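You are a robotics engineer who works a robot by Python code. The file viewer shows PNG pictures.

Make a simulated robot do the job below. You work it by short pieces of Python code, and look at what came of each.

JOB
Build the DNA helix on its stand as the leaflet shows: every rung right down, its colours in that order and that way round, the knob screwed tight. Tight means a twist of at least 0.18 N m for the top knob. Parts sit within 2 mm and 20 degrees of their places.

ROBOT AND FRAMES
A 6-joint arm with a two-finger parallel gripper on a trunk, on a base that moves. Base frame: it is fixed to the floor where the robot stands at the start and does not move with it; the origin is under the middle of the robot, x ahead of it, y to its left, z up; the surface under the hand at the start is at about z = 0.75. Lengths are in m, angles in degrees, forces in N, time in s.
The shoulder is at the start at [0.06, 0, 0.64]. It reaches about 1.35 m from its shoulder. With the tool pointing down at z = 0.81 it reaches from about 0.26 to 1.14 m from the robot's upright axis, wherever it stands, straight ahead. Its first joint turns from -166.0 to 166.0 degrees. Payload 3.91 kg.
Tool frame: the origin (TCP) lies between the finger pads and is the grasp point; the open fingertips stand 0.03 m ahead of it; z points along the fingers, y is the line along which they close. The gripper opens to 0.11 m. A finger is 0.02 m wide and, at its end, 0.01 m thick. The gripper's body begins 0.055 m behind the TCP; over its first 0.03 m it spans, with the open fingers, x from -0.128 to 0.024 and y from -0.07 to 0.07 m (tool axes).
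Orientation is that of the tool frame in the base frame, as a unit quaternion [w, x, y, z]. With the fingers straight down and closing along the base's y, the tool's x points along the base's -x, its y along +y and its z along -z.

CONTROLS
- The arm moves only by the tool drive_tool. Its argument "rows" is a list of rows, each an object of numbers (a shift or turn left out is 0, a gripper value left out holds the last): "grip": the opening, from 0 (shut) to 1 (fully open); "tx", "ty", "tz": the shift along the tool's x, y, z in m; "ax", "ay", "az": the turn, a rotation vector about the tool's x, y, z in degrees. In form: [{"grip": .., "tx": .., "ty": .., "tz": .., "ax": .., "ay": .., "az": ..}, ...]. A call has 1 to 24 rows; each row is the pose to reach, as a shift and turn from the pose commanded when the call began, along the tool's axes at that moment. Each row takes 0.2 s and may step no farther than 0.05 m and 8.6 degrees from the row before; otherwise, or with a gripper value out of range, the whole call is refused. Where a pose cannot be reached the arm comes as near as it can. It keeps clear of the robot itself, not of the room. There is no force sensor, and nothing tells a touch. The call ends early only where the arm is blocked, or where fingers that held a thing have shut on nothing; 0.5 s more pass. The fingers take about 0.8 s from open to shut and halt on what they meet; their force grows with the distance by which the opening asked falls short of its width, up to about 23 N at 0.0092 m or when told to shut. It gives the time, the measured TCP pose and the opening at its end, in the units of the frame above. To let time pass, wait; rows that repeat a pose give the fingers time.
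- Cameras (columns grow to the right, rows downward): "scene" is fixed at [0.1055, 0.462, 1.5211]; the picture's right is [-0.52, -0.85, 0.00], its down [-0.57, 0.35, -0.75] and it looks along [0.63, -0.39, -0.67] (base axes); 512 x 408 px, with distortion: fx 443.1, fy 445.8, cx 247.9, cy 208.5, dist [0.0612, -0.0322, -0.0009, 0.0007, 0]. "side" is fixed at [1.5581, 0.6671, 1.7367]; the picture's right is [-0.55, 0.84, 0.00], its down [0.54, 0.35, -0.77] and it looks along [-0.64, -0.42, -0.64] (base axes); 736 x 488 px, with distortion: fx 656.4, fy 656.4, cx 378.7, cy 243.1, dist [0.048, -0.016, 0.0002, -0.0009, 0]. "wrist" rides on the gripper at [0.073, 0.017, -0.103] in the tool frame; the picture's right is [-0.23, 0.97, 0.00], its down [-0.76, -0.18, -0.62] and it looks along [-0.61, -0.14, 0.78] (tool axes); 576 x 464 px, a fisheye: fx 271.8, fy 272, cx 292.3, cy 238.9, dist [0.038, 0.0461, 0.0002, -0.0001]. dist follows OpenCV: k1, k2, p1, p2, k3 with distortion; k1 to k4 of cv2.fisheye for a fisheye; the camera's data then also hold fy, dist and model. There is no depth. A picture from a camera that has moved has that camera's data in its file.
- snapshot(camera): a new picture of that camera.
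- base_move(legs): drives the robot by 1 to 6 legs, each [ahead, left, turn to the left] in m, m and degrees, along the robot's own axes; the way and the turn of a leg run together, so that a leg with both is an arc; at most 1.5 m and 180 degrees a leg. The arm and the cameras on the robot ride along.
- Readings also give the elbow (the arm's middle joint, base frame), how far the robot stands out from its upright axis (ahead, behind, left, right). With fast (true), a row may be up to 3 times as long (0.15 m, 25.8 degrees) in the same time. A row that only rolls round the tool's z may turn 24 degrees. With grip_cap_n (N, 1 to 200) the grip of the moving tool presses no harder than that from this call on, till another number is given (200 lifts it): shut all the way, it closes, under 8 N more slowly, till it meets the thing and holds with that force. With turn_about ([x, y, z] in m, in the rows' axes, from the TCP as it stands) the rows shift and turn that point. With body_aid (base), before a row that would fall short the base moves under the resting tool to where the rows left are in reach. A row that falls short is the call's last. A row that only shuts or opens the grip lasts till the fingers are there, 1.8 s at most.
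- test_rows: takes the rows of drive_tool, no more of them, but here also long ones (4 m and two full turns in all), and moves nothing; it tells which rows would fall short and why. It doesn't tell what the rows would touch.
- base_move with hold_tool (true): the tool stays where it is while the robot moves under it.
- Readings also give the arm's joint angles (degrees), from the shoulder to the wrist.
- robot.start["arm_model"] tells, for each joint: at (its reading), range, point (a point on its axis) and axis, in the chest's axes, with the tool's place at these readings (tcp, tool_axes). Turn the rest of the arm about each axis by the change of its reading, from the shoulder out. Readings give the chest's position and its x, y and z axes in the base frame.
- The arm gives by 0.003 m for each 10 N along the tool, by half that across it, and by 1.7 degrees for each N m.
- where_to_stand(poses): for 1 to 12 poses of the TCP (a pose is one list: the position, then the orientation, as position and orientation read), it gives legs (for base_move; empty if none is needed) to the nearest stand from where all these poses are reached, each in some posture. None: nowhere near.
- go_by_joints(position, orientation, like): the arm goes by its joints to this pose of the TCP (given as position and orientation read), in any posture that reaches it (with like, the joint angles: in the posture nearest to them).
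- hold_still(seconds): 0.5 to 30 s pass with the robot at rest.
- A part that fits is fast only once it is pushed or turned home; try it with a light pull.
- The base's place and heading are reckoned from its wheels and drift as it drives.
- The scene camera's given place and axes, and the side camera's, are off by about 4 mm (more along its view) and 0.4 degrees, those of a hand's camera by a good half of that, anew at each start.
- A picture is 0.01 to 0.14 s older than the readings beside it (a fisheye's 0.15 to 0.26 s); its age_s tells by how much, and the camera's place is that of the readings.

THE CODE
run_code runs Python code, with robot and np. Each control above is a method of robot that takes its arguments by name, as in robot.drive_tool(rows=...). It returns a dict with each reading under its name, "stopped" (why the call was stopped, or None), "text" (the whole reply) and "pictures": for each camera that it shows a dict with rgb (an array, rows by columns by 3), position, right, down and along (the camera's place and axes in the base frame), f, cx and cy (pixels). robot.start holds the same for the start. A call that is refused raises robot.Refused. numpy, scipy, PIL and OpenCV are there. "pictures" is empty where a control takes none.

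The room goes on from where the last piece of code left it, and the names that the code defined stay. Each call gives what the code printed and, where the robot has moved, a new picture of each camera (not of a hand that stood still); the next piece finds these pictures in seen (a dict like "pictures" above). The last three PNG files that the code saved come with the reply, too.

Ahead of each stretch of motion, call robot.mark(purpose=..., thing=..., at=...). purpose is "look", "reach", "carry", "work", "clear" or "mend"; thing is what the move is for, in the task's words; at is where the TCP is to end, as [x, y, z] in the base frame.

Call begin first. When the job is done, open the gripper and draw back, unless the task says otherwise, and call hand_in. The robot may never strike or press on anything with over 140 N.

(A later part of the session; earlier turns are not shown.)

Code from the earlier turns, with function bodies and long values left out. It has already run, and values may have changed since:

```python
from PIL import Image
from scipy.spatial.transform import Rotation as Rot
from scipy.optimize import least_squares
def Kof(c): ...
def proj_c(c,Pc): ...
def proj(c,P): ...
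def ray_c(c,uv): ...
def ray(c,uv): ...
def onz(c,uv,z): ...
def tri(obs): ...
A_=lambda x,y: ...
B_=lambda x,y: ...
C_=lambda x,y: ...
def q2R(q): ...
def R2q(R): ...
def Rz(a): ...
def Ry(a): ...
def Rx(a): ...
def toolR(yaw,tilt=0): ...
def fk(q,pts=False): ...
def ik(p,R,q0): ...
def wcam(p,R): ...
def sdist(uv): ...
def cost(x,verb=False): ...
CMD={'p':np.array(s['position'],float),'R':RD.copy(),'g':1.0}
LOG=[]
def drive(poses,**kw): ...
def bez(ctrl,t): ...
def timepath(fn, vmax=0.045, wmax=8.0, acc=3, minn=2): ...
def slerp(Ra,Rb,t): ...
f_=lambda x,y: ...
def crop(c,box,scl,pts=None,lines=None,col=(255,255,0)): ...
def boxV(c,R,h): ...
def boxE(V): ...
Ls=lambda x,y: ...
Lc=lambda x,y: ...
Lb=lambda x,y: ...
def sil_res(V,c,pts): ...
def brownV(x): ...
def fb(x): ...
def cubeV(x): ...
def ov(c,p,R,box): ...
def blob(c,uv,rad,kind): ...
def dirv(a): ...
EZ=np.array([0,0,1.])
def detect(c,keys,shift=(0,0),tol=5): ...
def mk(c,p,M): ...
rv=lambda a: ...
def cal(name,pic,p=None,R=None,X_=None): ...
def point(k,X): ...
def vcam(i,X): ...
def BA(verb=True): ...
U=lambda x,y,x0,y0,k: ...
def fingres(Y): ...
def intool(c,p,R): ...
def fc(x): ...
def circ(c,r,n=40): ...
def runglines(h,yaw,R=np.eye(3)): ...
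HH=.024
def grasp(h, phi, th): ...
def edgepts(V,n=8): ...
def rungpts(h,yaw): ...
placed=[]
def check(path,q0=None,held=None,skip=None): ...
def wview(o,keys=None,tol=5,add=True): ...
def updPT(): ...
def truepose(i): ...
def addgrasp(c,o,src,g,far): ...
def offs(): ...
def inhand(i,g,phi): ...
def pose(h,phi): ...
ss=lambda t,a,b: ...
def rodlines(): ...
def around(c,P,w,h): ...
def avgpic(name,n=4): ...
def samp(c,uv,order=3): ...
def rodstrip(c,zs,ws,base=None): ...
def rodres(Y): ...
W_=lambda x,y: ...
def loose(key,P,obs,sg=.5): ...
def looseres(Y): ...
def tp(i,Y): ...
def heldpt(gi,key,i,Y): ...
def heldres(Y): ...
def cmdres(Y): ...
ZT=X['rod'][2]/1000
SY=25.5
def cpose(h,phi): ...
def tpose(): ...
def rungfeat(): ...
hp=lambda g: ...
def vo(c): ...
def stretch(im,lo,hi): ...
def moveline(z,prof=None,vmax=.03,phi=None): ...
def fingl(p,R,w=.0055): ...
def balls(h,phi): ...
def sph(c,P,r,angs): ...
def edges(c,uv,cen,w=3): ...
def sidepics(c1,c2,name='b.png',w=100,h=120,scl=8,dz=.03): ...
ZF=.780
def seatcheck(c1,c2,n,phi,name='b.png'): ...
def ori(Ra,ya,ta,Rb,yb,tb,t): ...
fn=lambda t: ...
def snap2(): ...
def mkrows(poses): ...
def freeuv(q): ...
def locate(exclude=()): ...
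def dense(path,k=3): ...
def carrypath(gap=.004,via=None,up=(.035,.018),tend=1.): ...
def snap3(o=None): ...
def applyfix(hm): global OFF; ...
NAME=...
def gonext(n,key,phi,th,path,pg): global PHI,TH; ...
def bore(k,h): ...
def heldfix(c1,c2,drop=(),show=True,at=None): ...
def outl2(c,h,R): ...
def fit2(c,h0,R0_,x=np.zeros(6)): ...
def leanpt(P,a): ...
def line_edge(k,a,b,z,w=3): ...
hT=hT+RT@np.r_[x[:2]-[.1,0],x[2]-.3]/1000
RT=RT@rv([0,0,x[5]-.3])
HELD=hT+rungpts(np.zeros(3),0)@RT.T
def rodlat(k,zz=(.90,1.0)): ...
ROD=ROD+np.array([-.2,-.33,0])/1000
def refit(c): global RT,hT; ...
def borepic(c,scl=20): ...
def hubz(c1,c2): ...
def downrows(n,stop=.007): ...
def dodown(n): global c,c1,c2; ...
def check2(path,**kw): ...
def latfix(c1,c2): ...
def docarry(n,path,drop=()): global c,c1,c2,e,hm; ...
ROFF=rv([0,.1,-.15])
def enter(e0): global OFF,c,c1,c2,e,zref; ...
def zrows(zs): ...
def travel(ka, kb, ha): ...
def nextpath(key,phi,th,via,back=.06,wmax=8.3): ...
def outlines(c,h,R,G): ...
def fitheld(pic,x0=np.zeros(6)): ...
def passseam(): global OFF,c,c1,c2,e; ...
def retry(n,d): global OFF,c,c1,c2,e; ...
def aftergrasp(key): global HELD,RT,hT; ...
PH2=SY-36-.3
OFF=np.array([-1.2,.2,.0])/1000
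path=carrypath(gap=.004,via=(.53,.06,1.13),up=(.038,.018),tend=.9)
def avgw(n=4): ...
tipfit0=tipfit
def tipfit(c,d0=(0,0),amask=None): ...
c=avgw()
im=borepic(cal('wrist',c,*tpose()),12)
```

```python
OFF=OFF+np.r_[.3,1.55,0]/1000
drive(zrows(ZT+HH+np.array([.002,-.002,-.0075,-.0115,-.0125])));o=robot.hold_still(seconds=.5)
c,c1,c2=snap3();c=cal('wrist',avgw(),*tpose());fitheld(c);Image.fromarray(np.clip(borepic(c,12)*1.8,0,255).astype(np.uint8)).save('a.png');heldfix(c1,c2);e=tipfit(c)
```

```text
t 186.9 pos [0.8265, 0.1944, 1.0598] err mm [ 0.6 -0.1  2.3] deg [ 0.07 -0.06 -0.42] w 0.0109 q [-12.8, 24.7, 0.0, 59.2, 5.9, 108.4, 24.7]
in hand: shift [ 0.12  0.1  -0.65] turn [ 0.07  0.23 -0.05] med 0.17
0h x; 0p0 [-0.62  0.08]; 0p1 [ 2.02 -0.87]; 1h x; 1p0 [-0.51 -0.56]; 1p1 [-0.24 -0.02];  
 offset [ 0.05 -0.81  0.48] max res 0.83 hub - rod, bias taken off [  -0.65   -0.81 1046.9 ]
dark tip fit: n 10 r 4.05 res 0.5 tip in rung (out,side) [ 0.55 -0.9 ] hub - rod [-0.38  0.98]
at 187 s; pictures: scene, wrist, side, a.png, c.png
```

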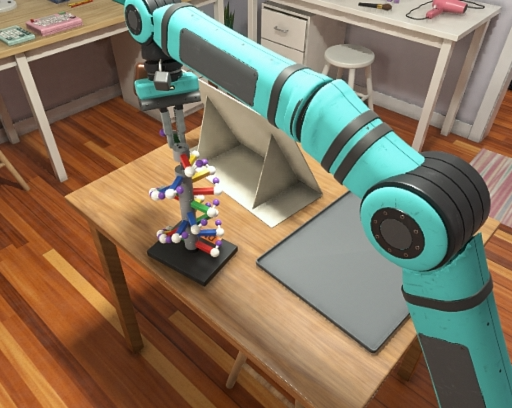

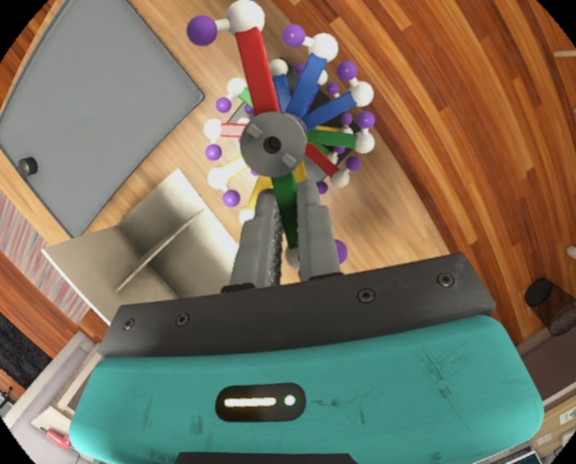

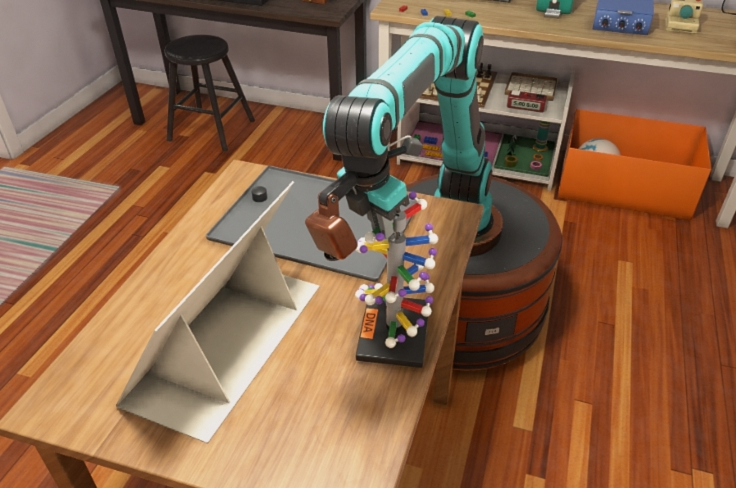

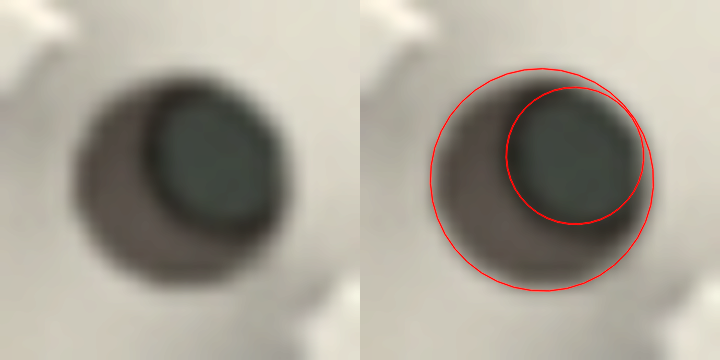

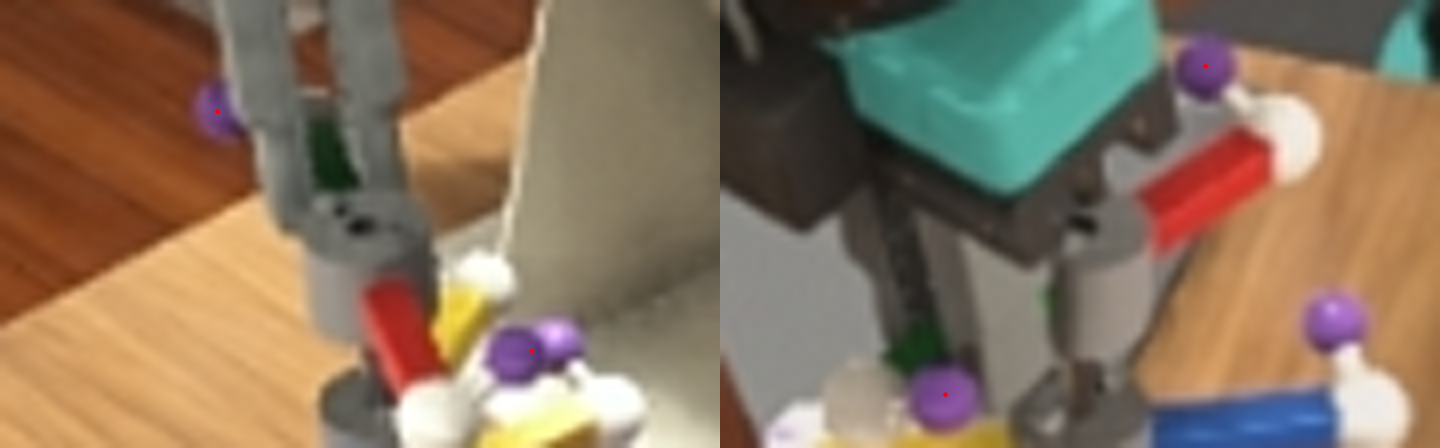

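```python
def avgwf(n=8):
    ps=[robot.snapshot(camera='wrist')['pictures']['wrist'] for i in range(n)]
    return dict(ps[0],rgb=np.mean([p['rgb'].astype(np.float32) for p in ps],0))
def tipfit(c,d0=(0,0),r0=2.95):
    p,R=tpose();k=cal('wrist',c,p,R);h=p+R@hT;Rr=R@RT;d=np.array(d0,float)/1000;an=np.arange(0,360,10);rs=np.arange(.001,.0045,.00004);dz=h[2]-ZT
    if samp(k,proj(k,h+Rr@np.r_[d,-dz])).mean()>120:return tipfit0(c)
    for it in range(3):
        cen=h+Rr@np.r_[d,-dz];pts=[]
        for a in an:
            P=cen+np.outer(rs,Rr@dirv(a));I=samp(k,proj(k,P))[:,1];j=I.argmin();I0=I[:15].mean()
            if I0-I[j]<4:continue
            m=np.argmax(I<(I0+I[j])/2);pts.append(d+rs[m]*dirv(a)[:2])
        pts=np.array(pts)
        if len(pts)<8:print('tip not seen');return np.zeros(3)
        r=least_squares(lambda x:np.r_[np.linalg.norm(pts*1000-x[:2],axis=1)-x[2],(x[2]-r0)*1.],[*(d*1000),3.],loss='soft_l1',f_scale=.1);d=r.x[:2]/1000
    e=-Rr@np.r_[d,0];print('dark tip fit: n',len(pts),'r',r.x[2].round(2),'res',r.fun.std().round(2),'tip in rung (out,side)',r.x[:2].round(2),'hub - rod',(e[:2]*1000).round(2));return e
cf=avgwf();e=tipfit(cf);tipfit(cf,r0=2.8)
k=cal('wrist',dict(cf,rgb=np.clip((cf['rgb']-15)*5,0,255).astype(np.uint8)),*tpose());Image.fromarray(borepic(k,16)).save('a.png')
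```

```text
dark tip fit: n 20 r 2.73 res 0.12 tip in rung (out,side) [0.03 0.52] hub - rod [-0.12 -0.51]
dark tip fit: n 20 r 2.73 res 0.11 tip in rung (out,side) [0.03 0.52] hub - rod [-0.13 -0.5 ]
at 187 s; pictures: a.png
```

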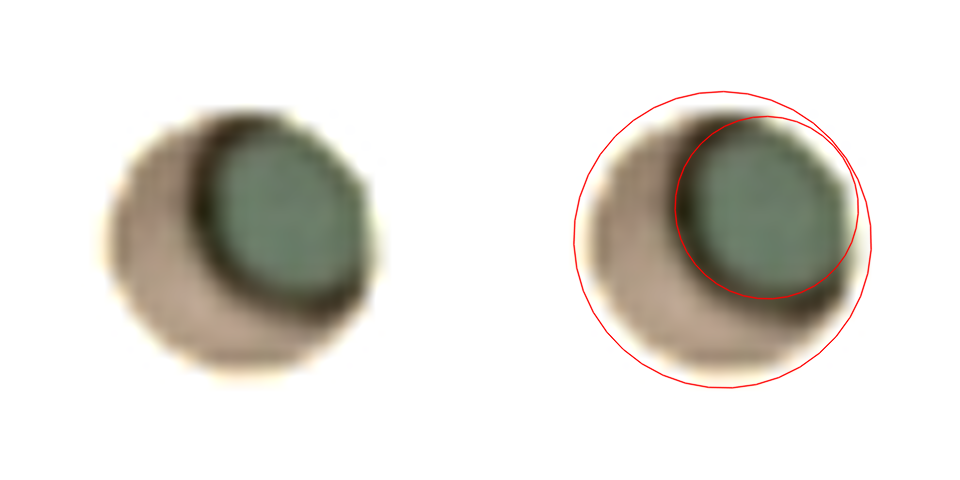

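```python
e=np.array([-.12,-.36,0])/1000
print(passseam())
cf=avgwf();e=tipfit(cf)
k=cal('wrist',dict(cf,rgb=np.clip((cf['rgb']-15)*3,0,255).astype(np.uint8)),*tpose());Image.fromarray(borepic(k,12)).save('c.png')
```

```text
t 188.5 pos [0.8257, 0.1951, 1.0514] err mm [-0.3  0.3  2.9] deg [ 0.19  0.05 -0.43] w 0.0109 q [-12.8, 24.6, 0.0, 60.2, 6.0, 107.7, 24.6]
in hand: shift [ 0.1   0.1  -0.67] turn [ 0.09  0.21 -0.07] med 0.18
dark tip fit: n 29 r 2.6 res 0.24 tip in rung (out,side) [-0.12  0.78] hub - rod [-0.03 -0.79]
sank of 9 mm: pictures [6.2 6.6] joints 7.8 deflection deg 0.16 OFF [-1.002  1.444  0.   ]
False
dark tip fit: n 27 r 2.63 res 0.17 tip in rung (out,side) [-0.13  0.84] hub - rod [-0.02 -0.85]
at 188 s; pictures: scene, wrist, side, c.png
```

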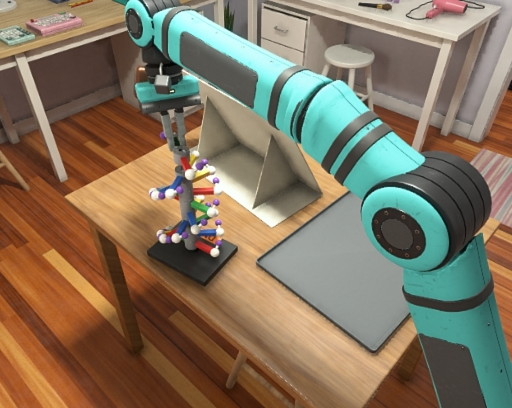

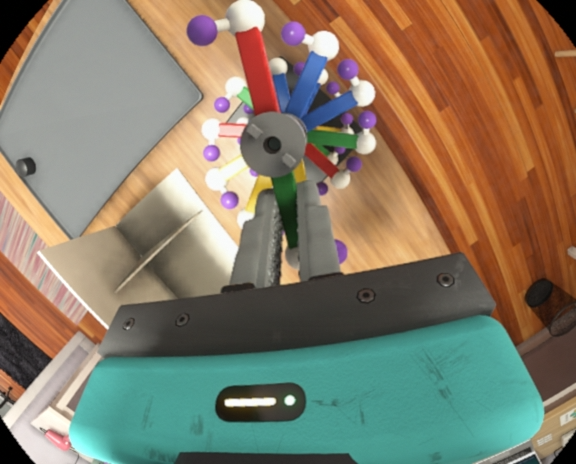

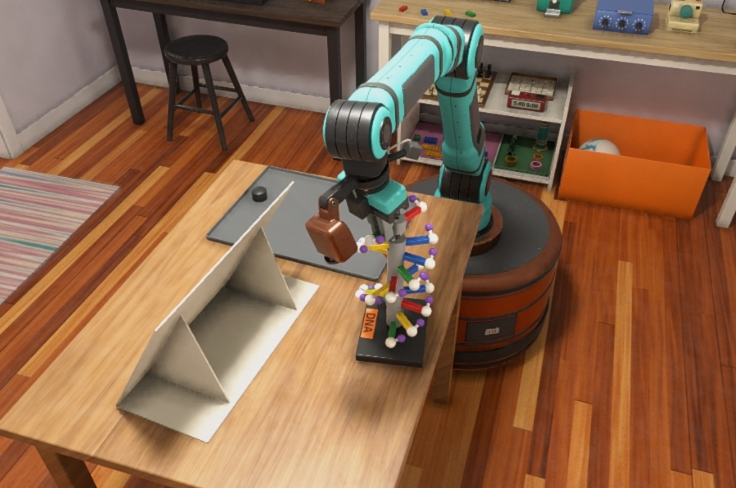

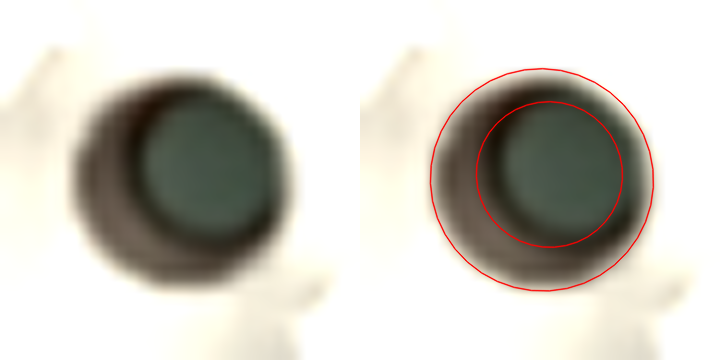

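```python
ok=retry(10,[-.12,-.55]);print(ok)
cf=avgwf();e=tipfit(cf)
k=cal('wrist',dict(cf,rgb=np.clip((cf['rgb']-15)*3,0,255).astype(np.uint8)),*tpose());Image.fromarray(borepic(k,12)).save('c.png')
```

```text
t 189.5 pos [0.826, 0.1951, 1.0512] err mm [-0.1 -0.2  3.7] deg [ 0.1   0.28 -0.41] w 0.0109 q [-12.8, 24.7, 0.0, 60.0, 6.0, 107.9, 24.6]
in hand: shift [ 0.12  0.12 -0.65] turn [ 0.07  0.33 -0.06] med 0.21
dark tip fit: n 30 r 2.62 res 0.26 tip in rung (out,side) [-0.22  0.74] hub - rod [ 0.08 -0.76]
sank of 3.5 mm: pictures [0. 0.] joints -0.5
False
dark tip fit: n 29 r 2.65 res 0.2 tip in rung (out,side) [-0.21  0.79] hub - rod [ 0.06 -0.82]
at 189 s; pictures: scene, wrist, side, c.png
```

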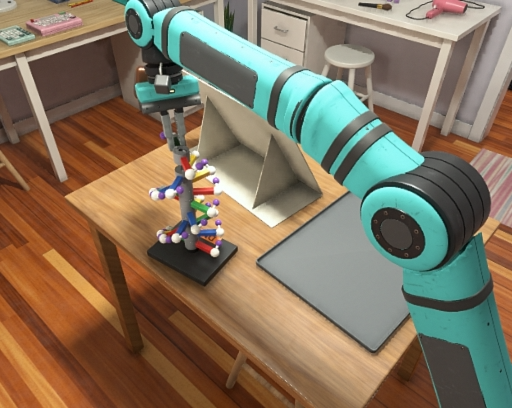

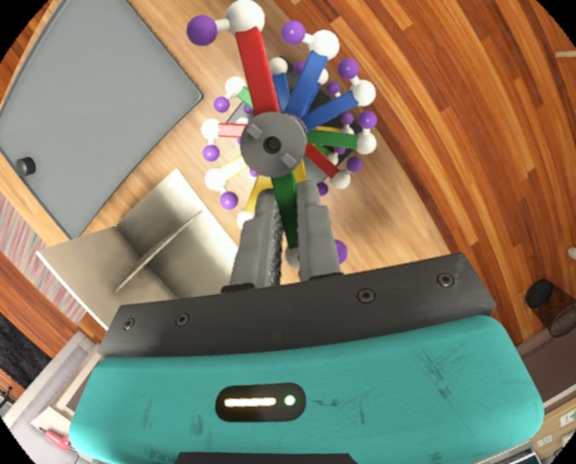

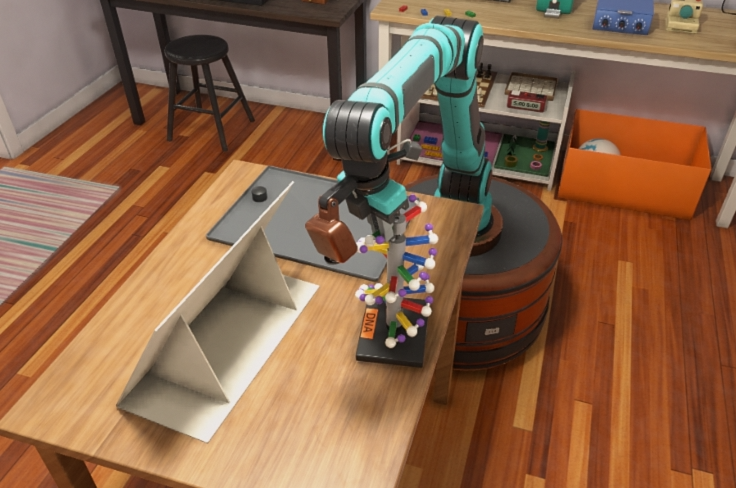

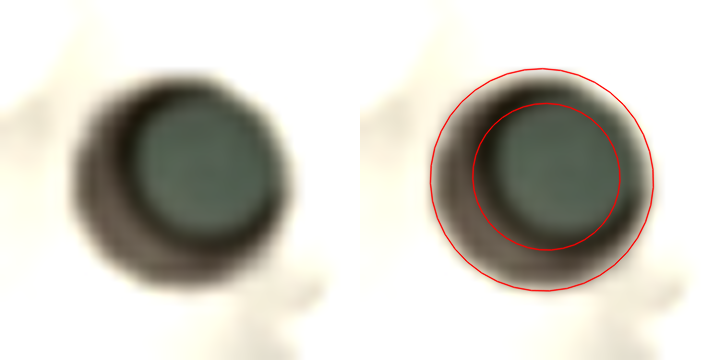

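```python
cf=avgwf(12)
OFF[2]+=.0035;x=fitheld(dict(cf,rgb=cf['rgb'].round().astype(np.uint8)));e=tipfit(cf)
k=cal('wrist',dict(cf,rgb=np.clip((cf['rgb']-15)*2.2,0,255).astype(np.uint8)),*tpose());Image.fromarray(borepic(k,20)).save('c.png')
OFF[2]-=.0035
c1,c2=snap2();Image.fromarray(np.hstack([crop(k,around(k,ROD+1.02*EZ,70,70),11) for k in(c1,c2)])).save('a.png')
print(Rot.from_matrix(ROFF).as_rotvec(degrees=True),OFF)
```

```text
in hand: shift [ 0.12  0.11 -0.67] turn [ 0.07  0.35 -0.06] med 0.18
dark tip fit: n 28 r 2.73 res 0.17 tip in rung (out,side) [-0.02  0.33] hub - rod [-0.04 -0.32]
[ 0.    0.1  -0.15] [-0.0011  0.0009  0.    ]
at 189 s; pictures: c.png, a.png
```

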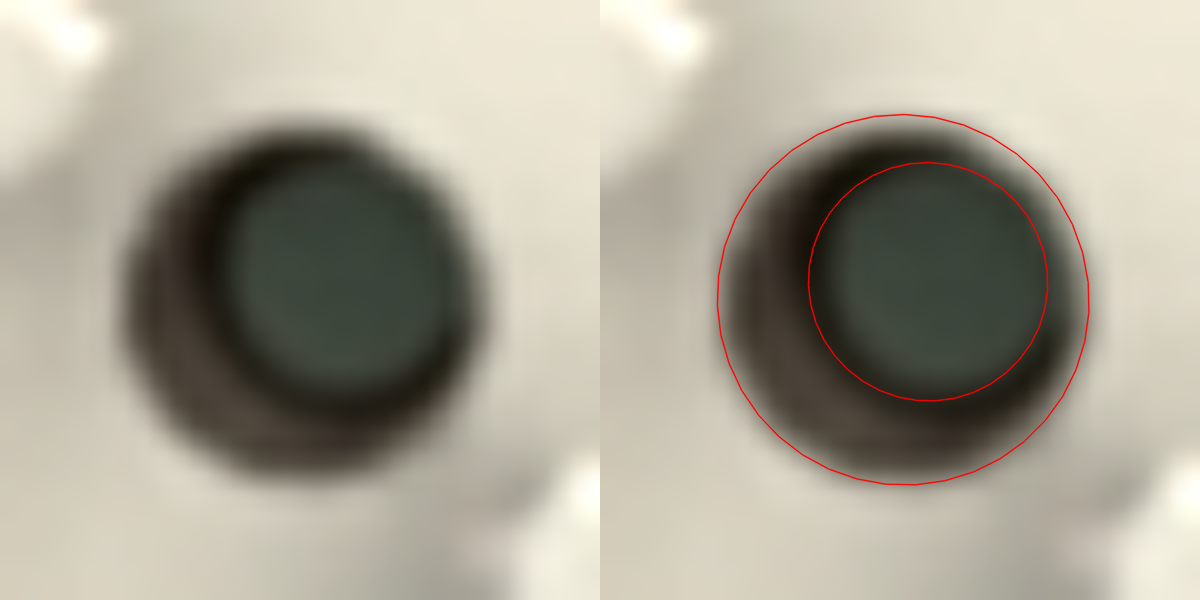

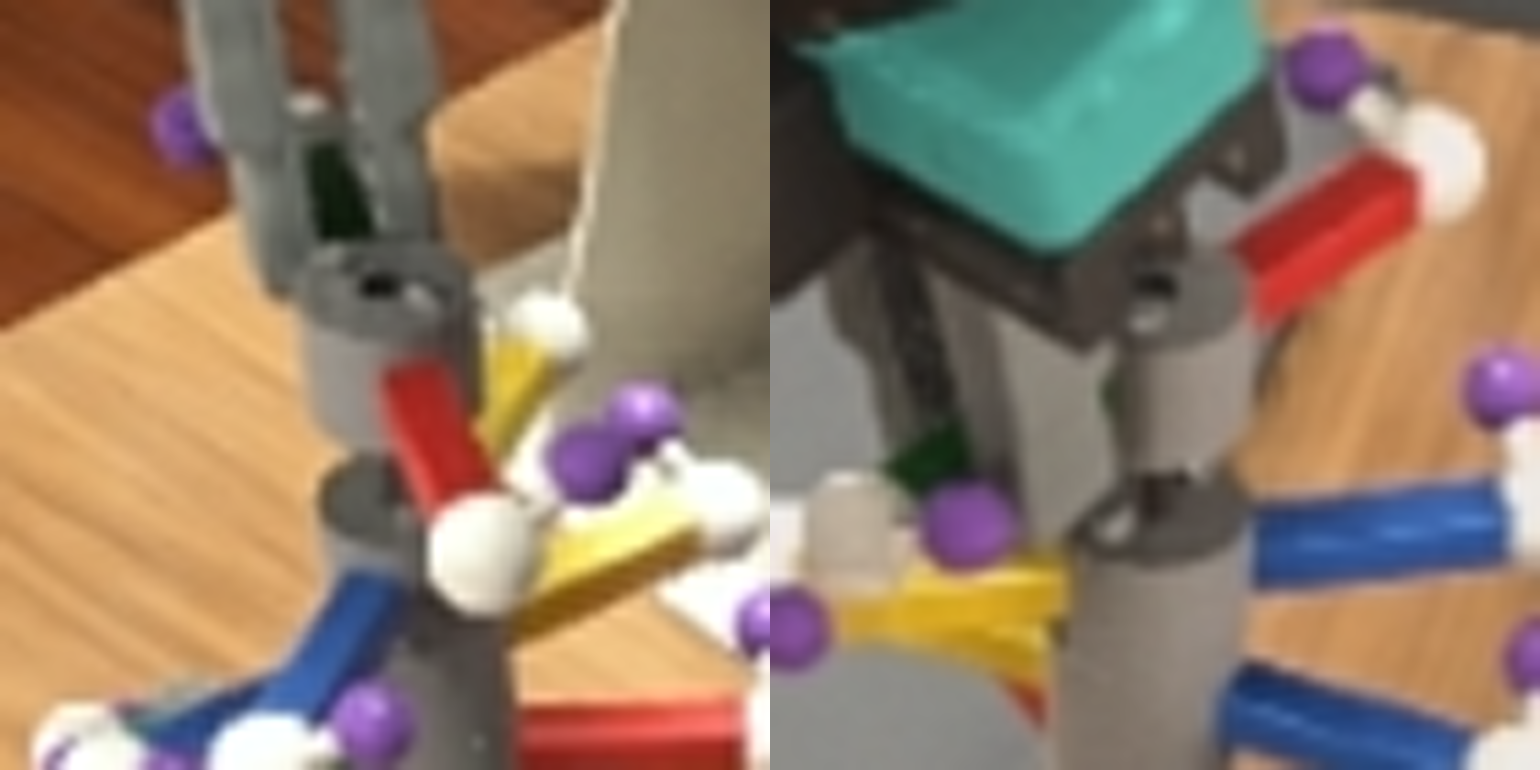

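```python
ok=retry(10,[-.05,-.48]);print(ok)
cf=avgwf();e=tipfit(cf)
k=cal('wrist',dict(cf,rgb=np.clip((cf['rgb']-15)*2.2,0,255).astype(np.uint8)),*tpose());Image.fromarray(borepic(k,12)).save('c.png')
```

```text
t 190.4 pos [0.8256, 0.1957, 1.051] err mm [-0.5 -0.1  3.5] deg [-0.    0.29 -0.29] w 0.0109 q [-12.9, 24.8, 0.0, 59.8, 5.9, 108.0, 24.6]
in hand: shift [ 0.1   0.09 -0.61] turn [ 0.06  0.26 -0.08] med 0.19
dark tip fit: n 33 r 2.64 res 0.18 tip in rung (out,side) [-0.42  0.51] hub - rod [ 0.32 -0.58]
sank of 3.5 mm: pictures [0.  0.2] joints -0.4
False
dark tip fit: n 32 r 2.64 res 0.17 tip in rung (out,side) [-0.47  0.51] hub - rod [ 0.37 -0.59]
at 190 s; pictures: scene, wrist, side, c.png
```

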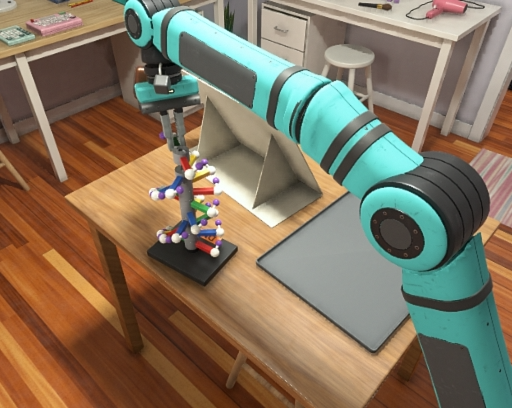

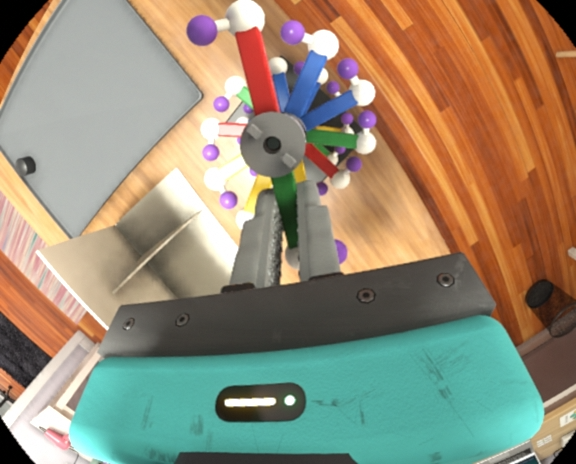

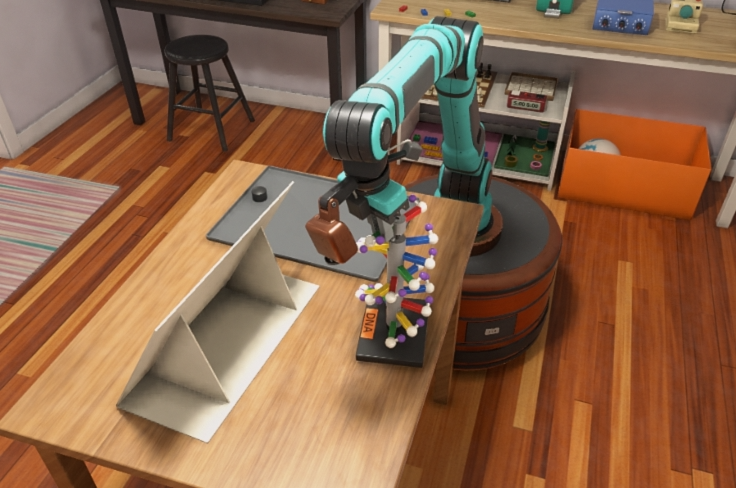

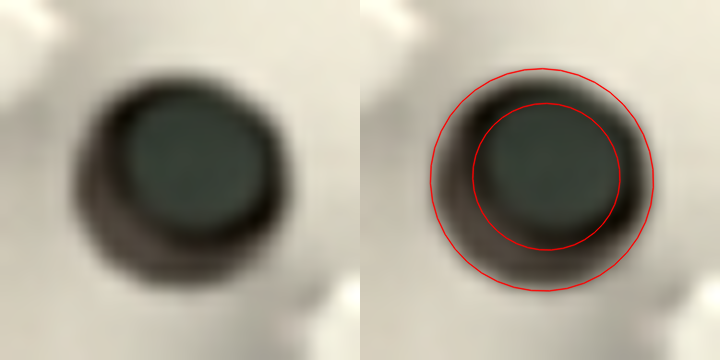

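```python
print(rungfeat())
for cm,o in LOG[-5:]:print(cm['p'],o['position'],Rot.from_matrix(q2R(o['orientation'])@RT@Rz(PH2).T).as_rotvec(degrees=True),o['joint angles'])
cf=avgwf(12);ci=dict(cf,rgb=cf['rgb'].round().astype(np.uint8))
p,R=tpose();k=cal('wrist',ci,p+.0035*EZ,R)
pts=[proj(k,h+Rz(ph)@f)[0] for h,ph in placed for kk_,f in rungfeat().items() if kk_!='h']
Image.fromarray(crop(k,(180,0,400,230),5,pts=pts)).save('a.png')
print([(round(h[2],3),ph) for h,ph in placed])
```

```text
{'h': array([0., 0., 0.]), 'p0': array([ 0.063 ,  0.0201, -0.0002]), 'p1': array([-0.063 , -0.0201, -0.0002])}
[0.8262 0.1959 1.074 ] [0.8248, 0.1966, 1.0745] [-0.1337 -0.1516 -0.0014] [-13.0, 25.1, 0.0, 57.0, 5.7, 110.3, 24.8]
[0.8259 0.1945 1.0575] [0.8265, 0.1944, 1.0598] [ 0.0663 -0.1558 -0.2662] [-12.8, 24.7, 0.0, 59.2, 5.9, 108.4, 24.7]
[0.826  0.1948 1.0485] [0.8257, 0.1951, 1.0514] [ 0.1898 -0.0528 -0.2788] [-12.8, 24.6, 0.0, 60.2, 6.0, 107.7, 24.6]
[0.8261 0.1953 1.0475] [0.826, 0.1951, 1.0512] [ 0.0971  0.1841 -0.2623] [-12.8, 24.7, 0.0, 60.0, 6.0, 107.9, 24.6]
[0.8261 0.1958 1.0475] [0.8256, 0.1957, 1.051] [-0.0023  0.1931 -0.1352] [-12.9, 24.8, 0.0, 59.8, 5.9, 108.0, 24.6]
[(np.float64(0.804), 25.5), (np.float64(0.828), 61.5), (np.float64(0.852), 97.5), (np.float64(0.876), 133.5), (np.float64(0.9), 168.0), (np.float64(0.924), 24.7), (np.float64(0.948), 61.1), (np.float64(0.972), 96.9), (np.float64(0.996), 133.1)]
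at 190 s; pictures: a.png
```

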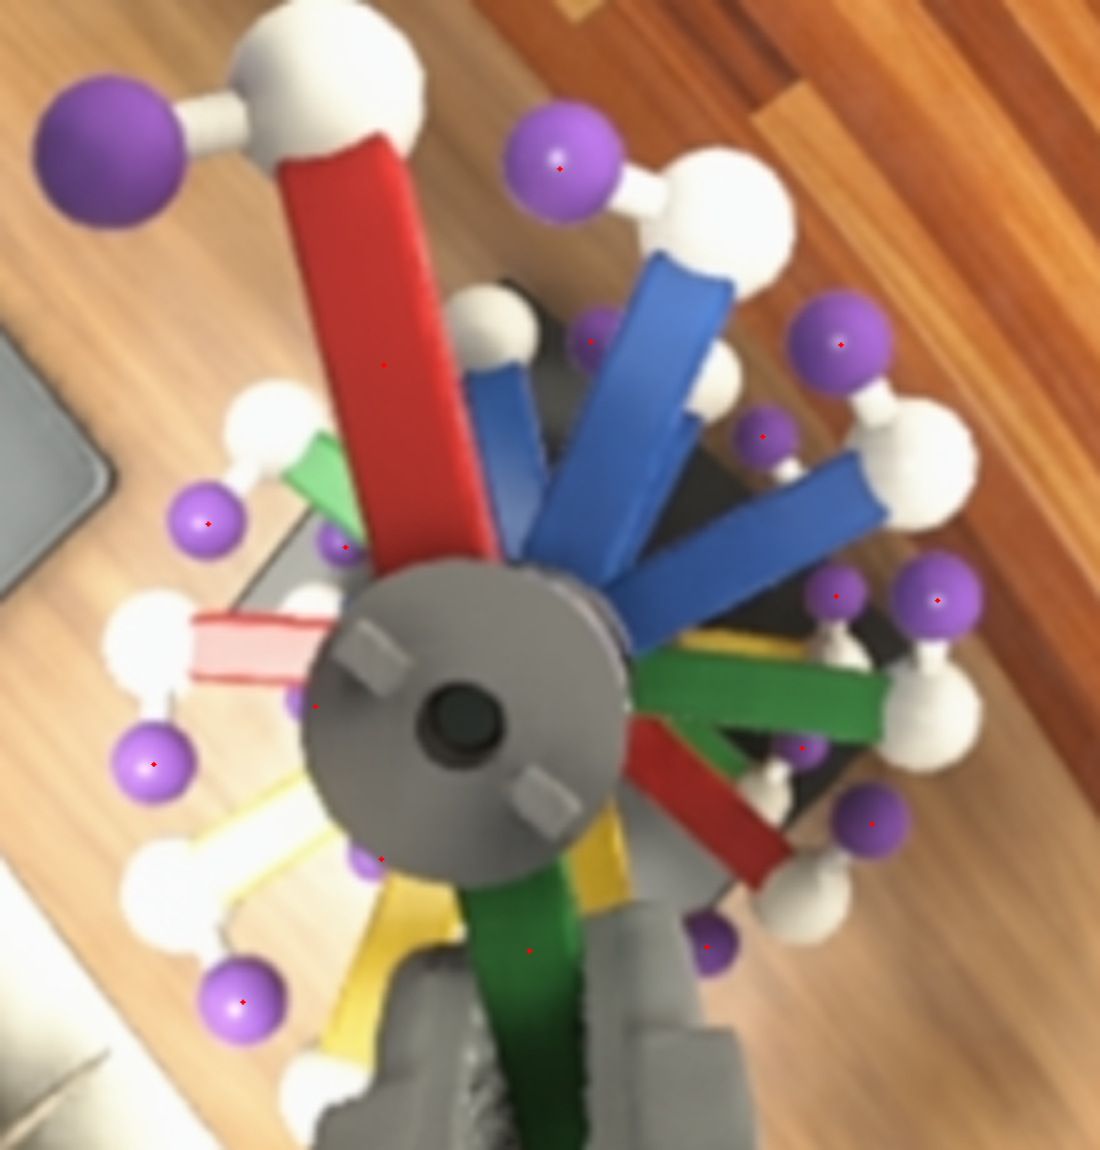

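```python
b1,b2=snap2()
OFF=OFF+np.r_[.38,-.2,0]/1000
robot.mark(purpose='mend',thing=NAME[10],at=CMD['p'].tolist())
o=drive(zrows(ZT+HH+np.array([-.017,-.0145,-.0155,-.017])))
c,c1,c2=snap3()
print('rose',[travel(a,b,ROD+(ZT+HH-.019)*EZ) for a,b in((c1,b1),(c2,b2))])
cf=avgwf();e=tipfit(cf);fitheld(dict(cf,rgb=cf['rgb'].round().astype(np.uint8)))
k=cal('wrist',dict(cf,rgb=np.clip((cf['rgb']-15)*2.2,0,255).astype(np.uint8)),*tpose());Image.fromarray(borepic(k,20)).save('c.png')
```

```text
t 191.6 pos [0.8258, 0.196, 1.0543] err mm [ 0.  -0.   1.3] deg [-0.15 -0.05 -0.26] w 0.0109 q [-13.0, 24.7, 0.0, 59.9, 5.6, 107.8, 24.5]
rose [np.float64(1.6), np.float64(1.6)]
dark tip fit: n 25 r 2.7 res 0.11 tip in rung (out,side) [0.17 0.34] hub - rod [-0.23 -0.3 ]
in hand: shift [ 0.13  0.07 -0.61] turn [ 0.08  0.32 -0.08] med 0.17
at 192 s; pictures: scene, wrist, side, c.png
```

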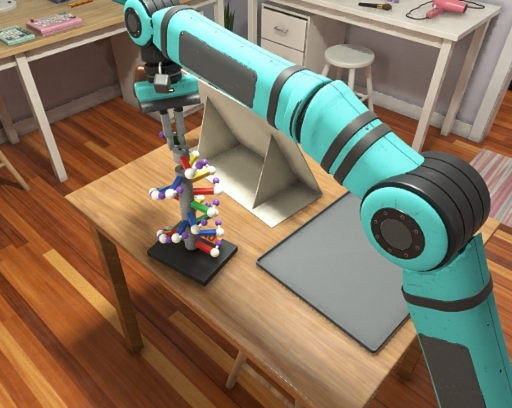

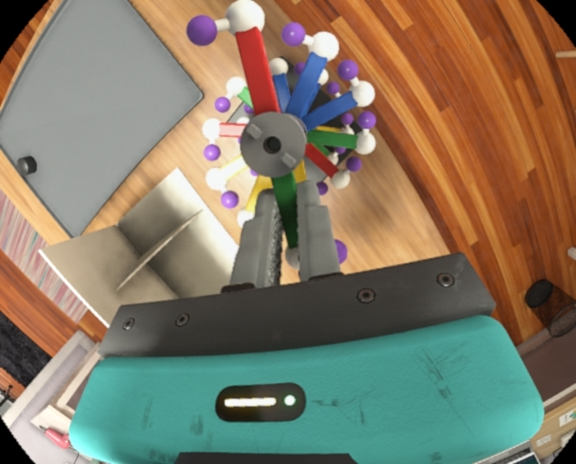

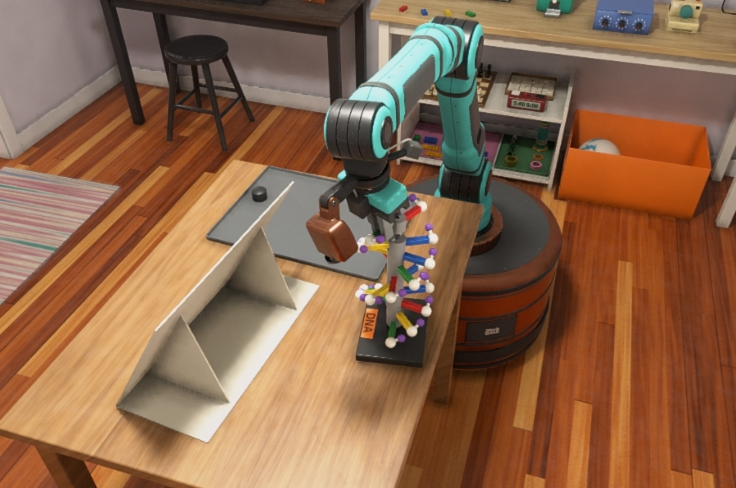

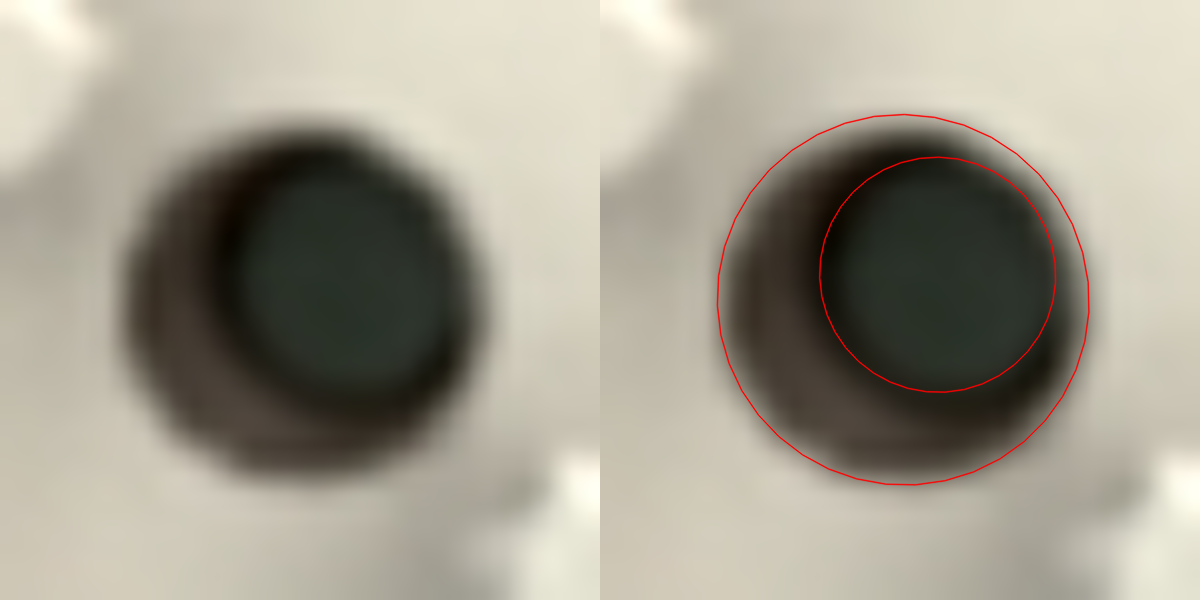

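```python
seatcheck(c1,c2,8,96.9);b1,b2=c1,c2
OFF=OFF+np.r_[-.1,-.55,0]/1000
o=drive(zrows(ZT+HH+np.array([-.0172,-.018,-.020,-.022])))
c,c1,c2=snap3()
print('sank of 5',[travel(a,b,ROD+(ZT+HH-.017)*EZ) for a,b in((b1,c1),(b2,c2))])
cf=avgwf();e=tipfit(cf);fitheld(dict(cf,rgb=cf['rgb'].round().astype(np.uint8)))
k=cal('wrist',dict(cf,rgb=np.clip((cf['rgb']-15)*2.2,0,255).astype(np.uint8)),*tpose());Image.fromarray(borepic(k,20)).save('c.png')
```

```text
ball 0 cam 0 [-0.21 -0.87] size 0.95 px per mm up [-0.07 -0.4 ]
  ball 0 cam 1 [-0.15  0.26] size 0.89 px per mm up [ 0.03 -0.42]
ball 0 off mm [1.5 0.1 0.8]
  ball 1 cam 0 [-3.07  1.13] size 1.39 px per mm up [-0.03 -0.39]
t 192.9 pos [0.8264, 0.1965, 1.0484] err mm [ 0.5 -0.1  0.4] deg [-0.15 -0.05 -0.26] w 0.0109 q [-13.0, 24.5, 0.0, 60.6, 5.6, 107.2, 24.5]
sank of 5 [np.float64(6.0), np.float64(5.0)]
dark tip fit: n 36 r 3.03 res 0.04 tip in rung (out,side) [0.12 0.08] hub - rod [-0.13 -0.05]
in hand: shift [ 0.12  0.08 -0.62] turn [ 0.07  0.33 -0.04] med 0.2
at 193 s; pictures: scene, wrist, side, b.png, c.png
```

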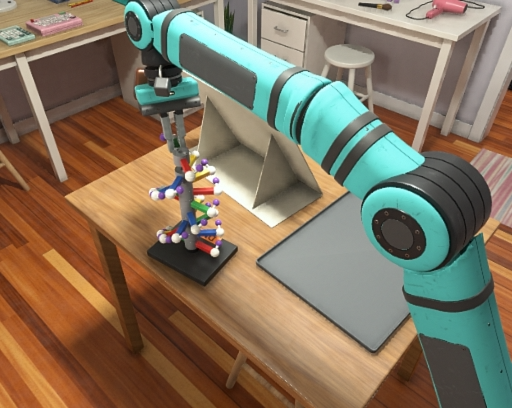

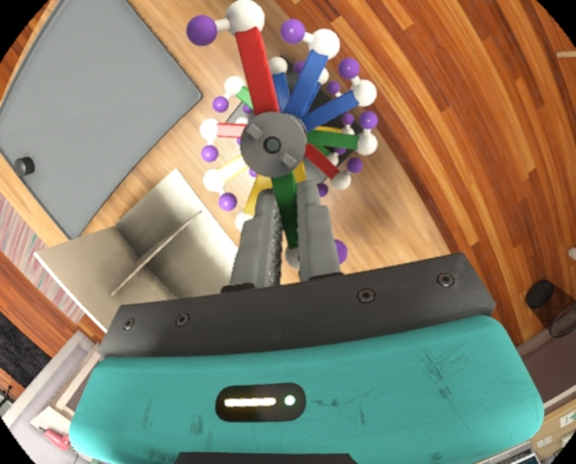

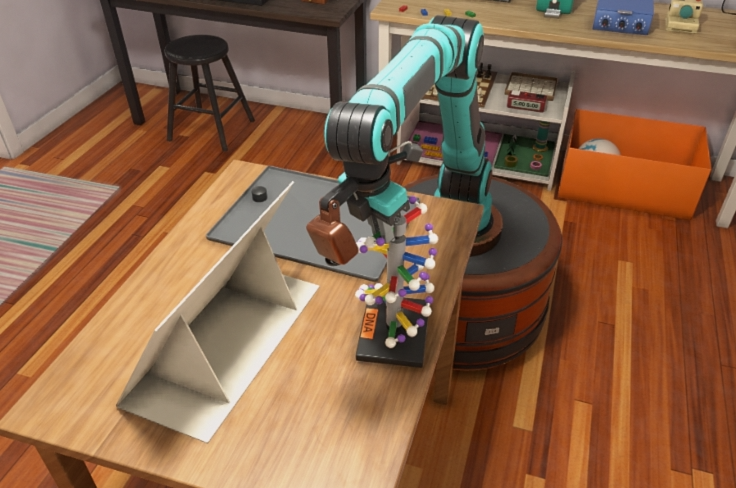

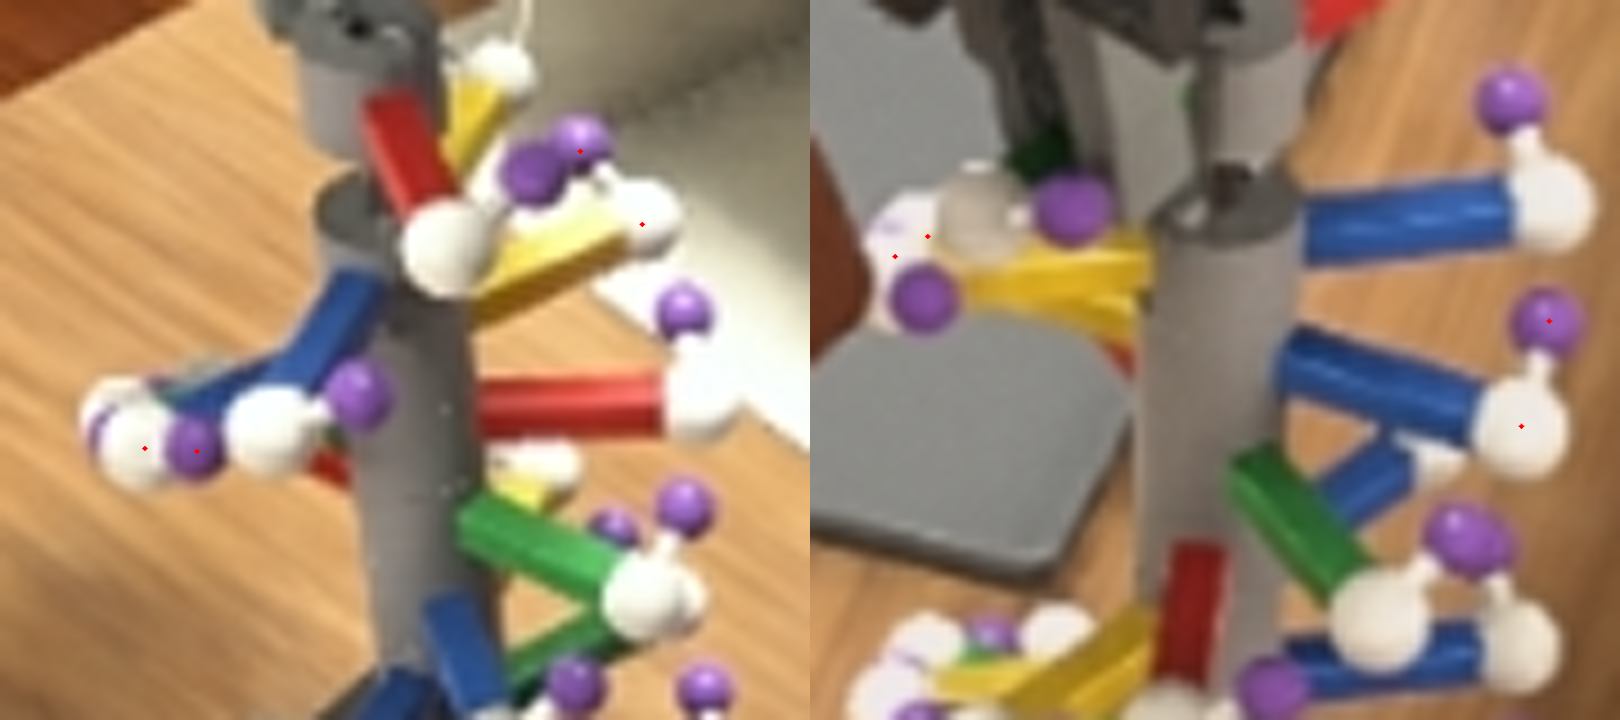

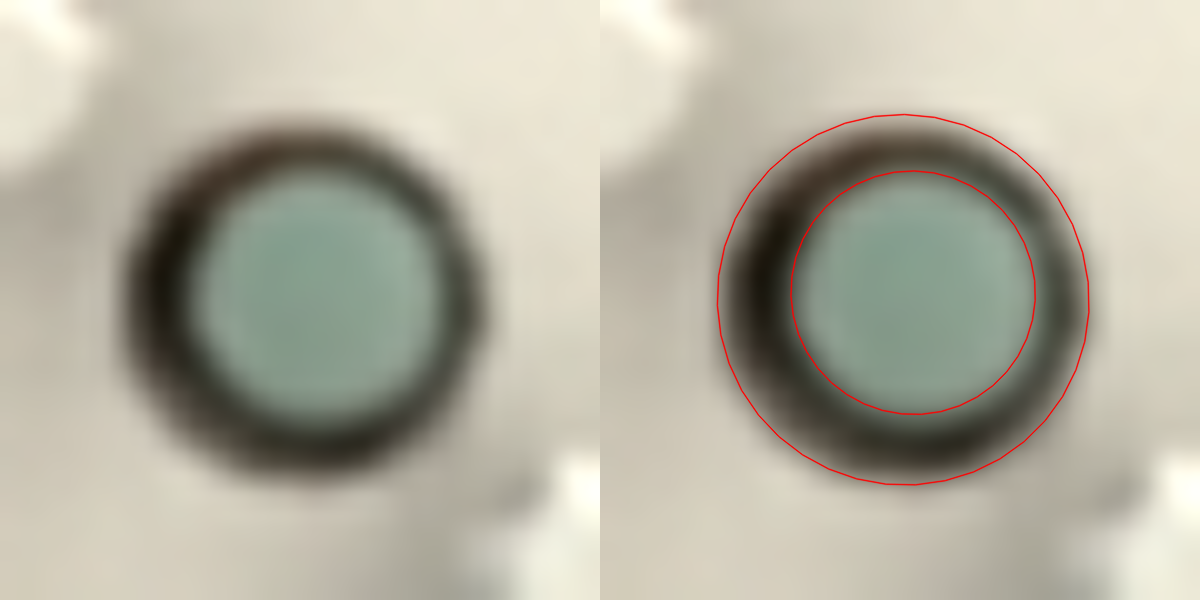

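```python
z=ZF+10*HH
robot.mark(purpose='carry',thing=NAME[10],at=pose(ROD+z*EZ,PH2)[0].tolist())
drive(zrows(z+np.array([.0135,.008,.003,.0005,-.0008])));c,c1,c2=snap3();fitheld(c);seatcheck(c1,c2,10,PH2);placed.append((ROD+z*EZ,PH2))
W10=avgwf();P10=tpose()
k=cal('wrist',dict(W10,rgb=W10['rgb'].round().astype(np.uint8)),*P10);Image.fromarray(crop(k,(222,95,322,195),10)).save('a.png')
```

```text
t 194.0 pos [0.8259, 0.196, 1.0315] err mm [ 0.  -0.6  1.2] deg [-0.02  0.07 -0.29] w 0.0109 q [-13.0, 24.3, 0.0, 62.7, 5.7, 105.5, 24.3]
in hand: shift [ 0.1   0.04 -0.56] turn [ 0.07  0.21 -0.05] med 0.18
  ball 0 cam 0 [-1.23 -0.4 ] size 0.81 px per mm up [-0.06 -0.42]
  ball 0 cam 1 [-0.07  0.17] size 1.0 px per mm up [ 0.   -0.45]
ball 0 off mm [1.6 1.4 1. ]
  ball 1 cam 0 [-0.6  -0.13] size 0.84 px per mm up [-0.04 -0.43]
  ball 1 cam 1 [0.14 0.12] size 0.98 px per mm up [ 0.02 -0.44]
ball 1 off mm [0.6 0.8 0.3]
at 194 s; pictures: scene, wrist, side, b.png, a.png
```

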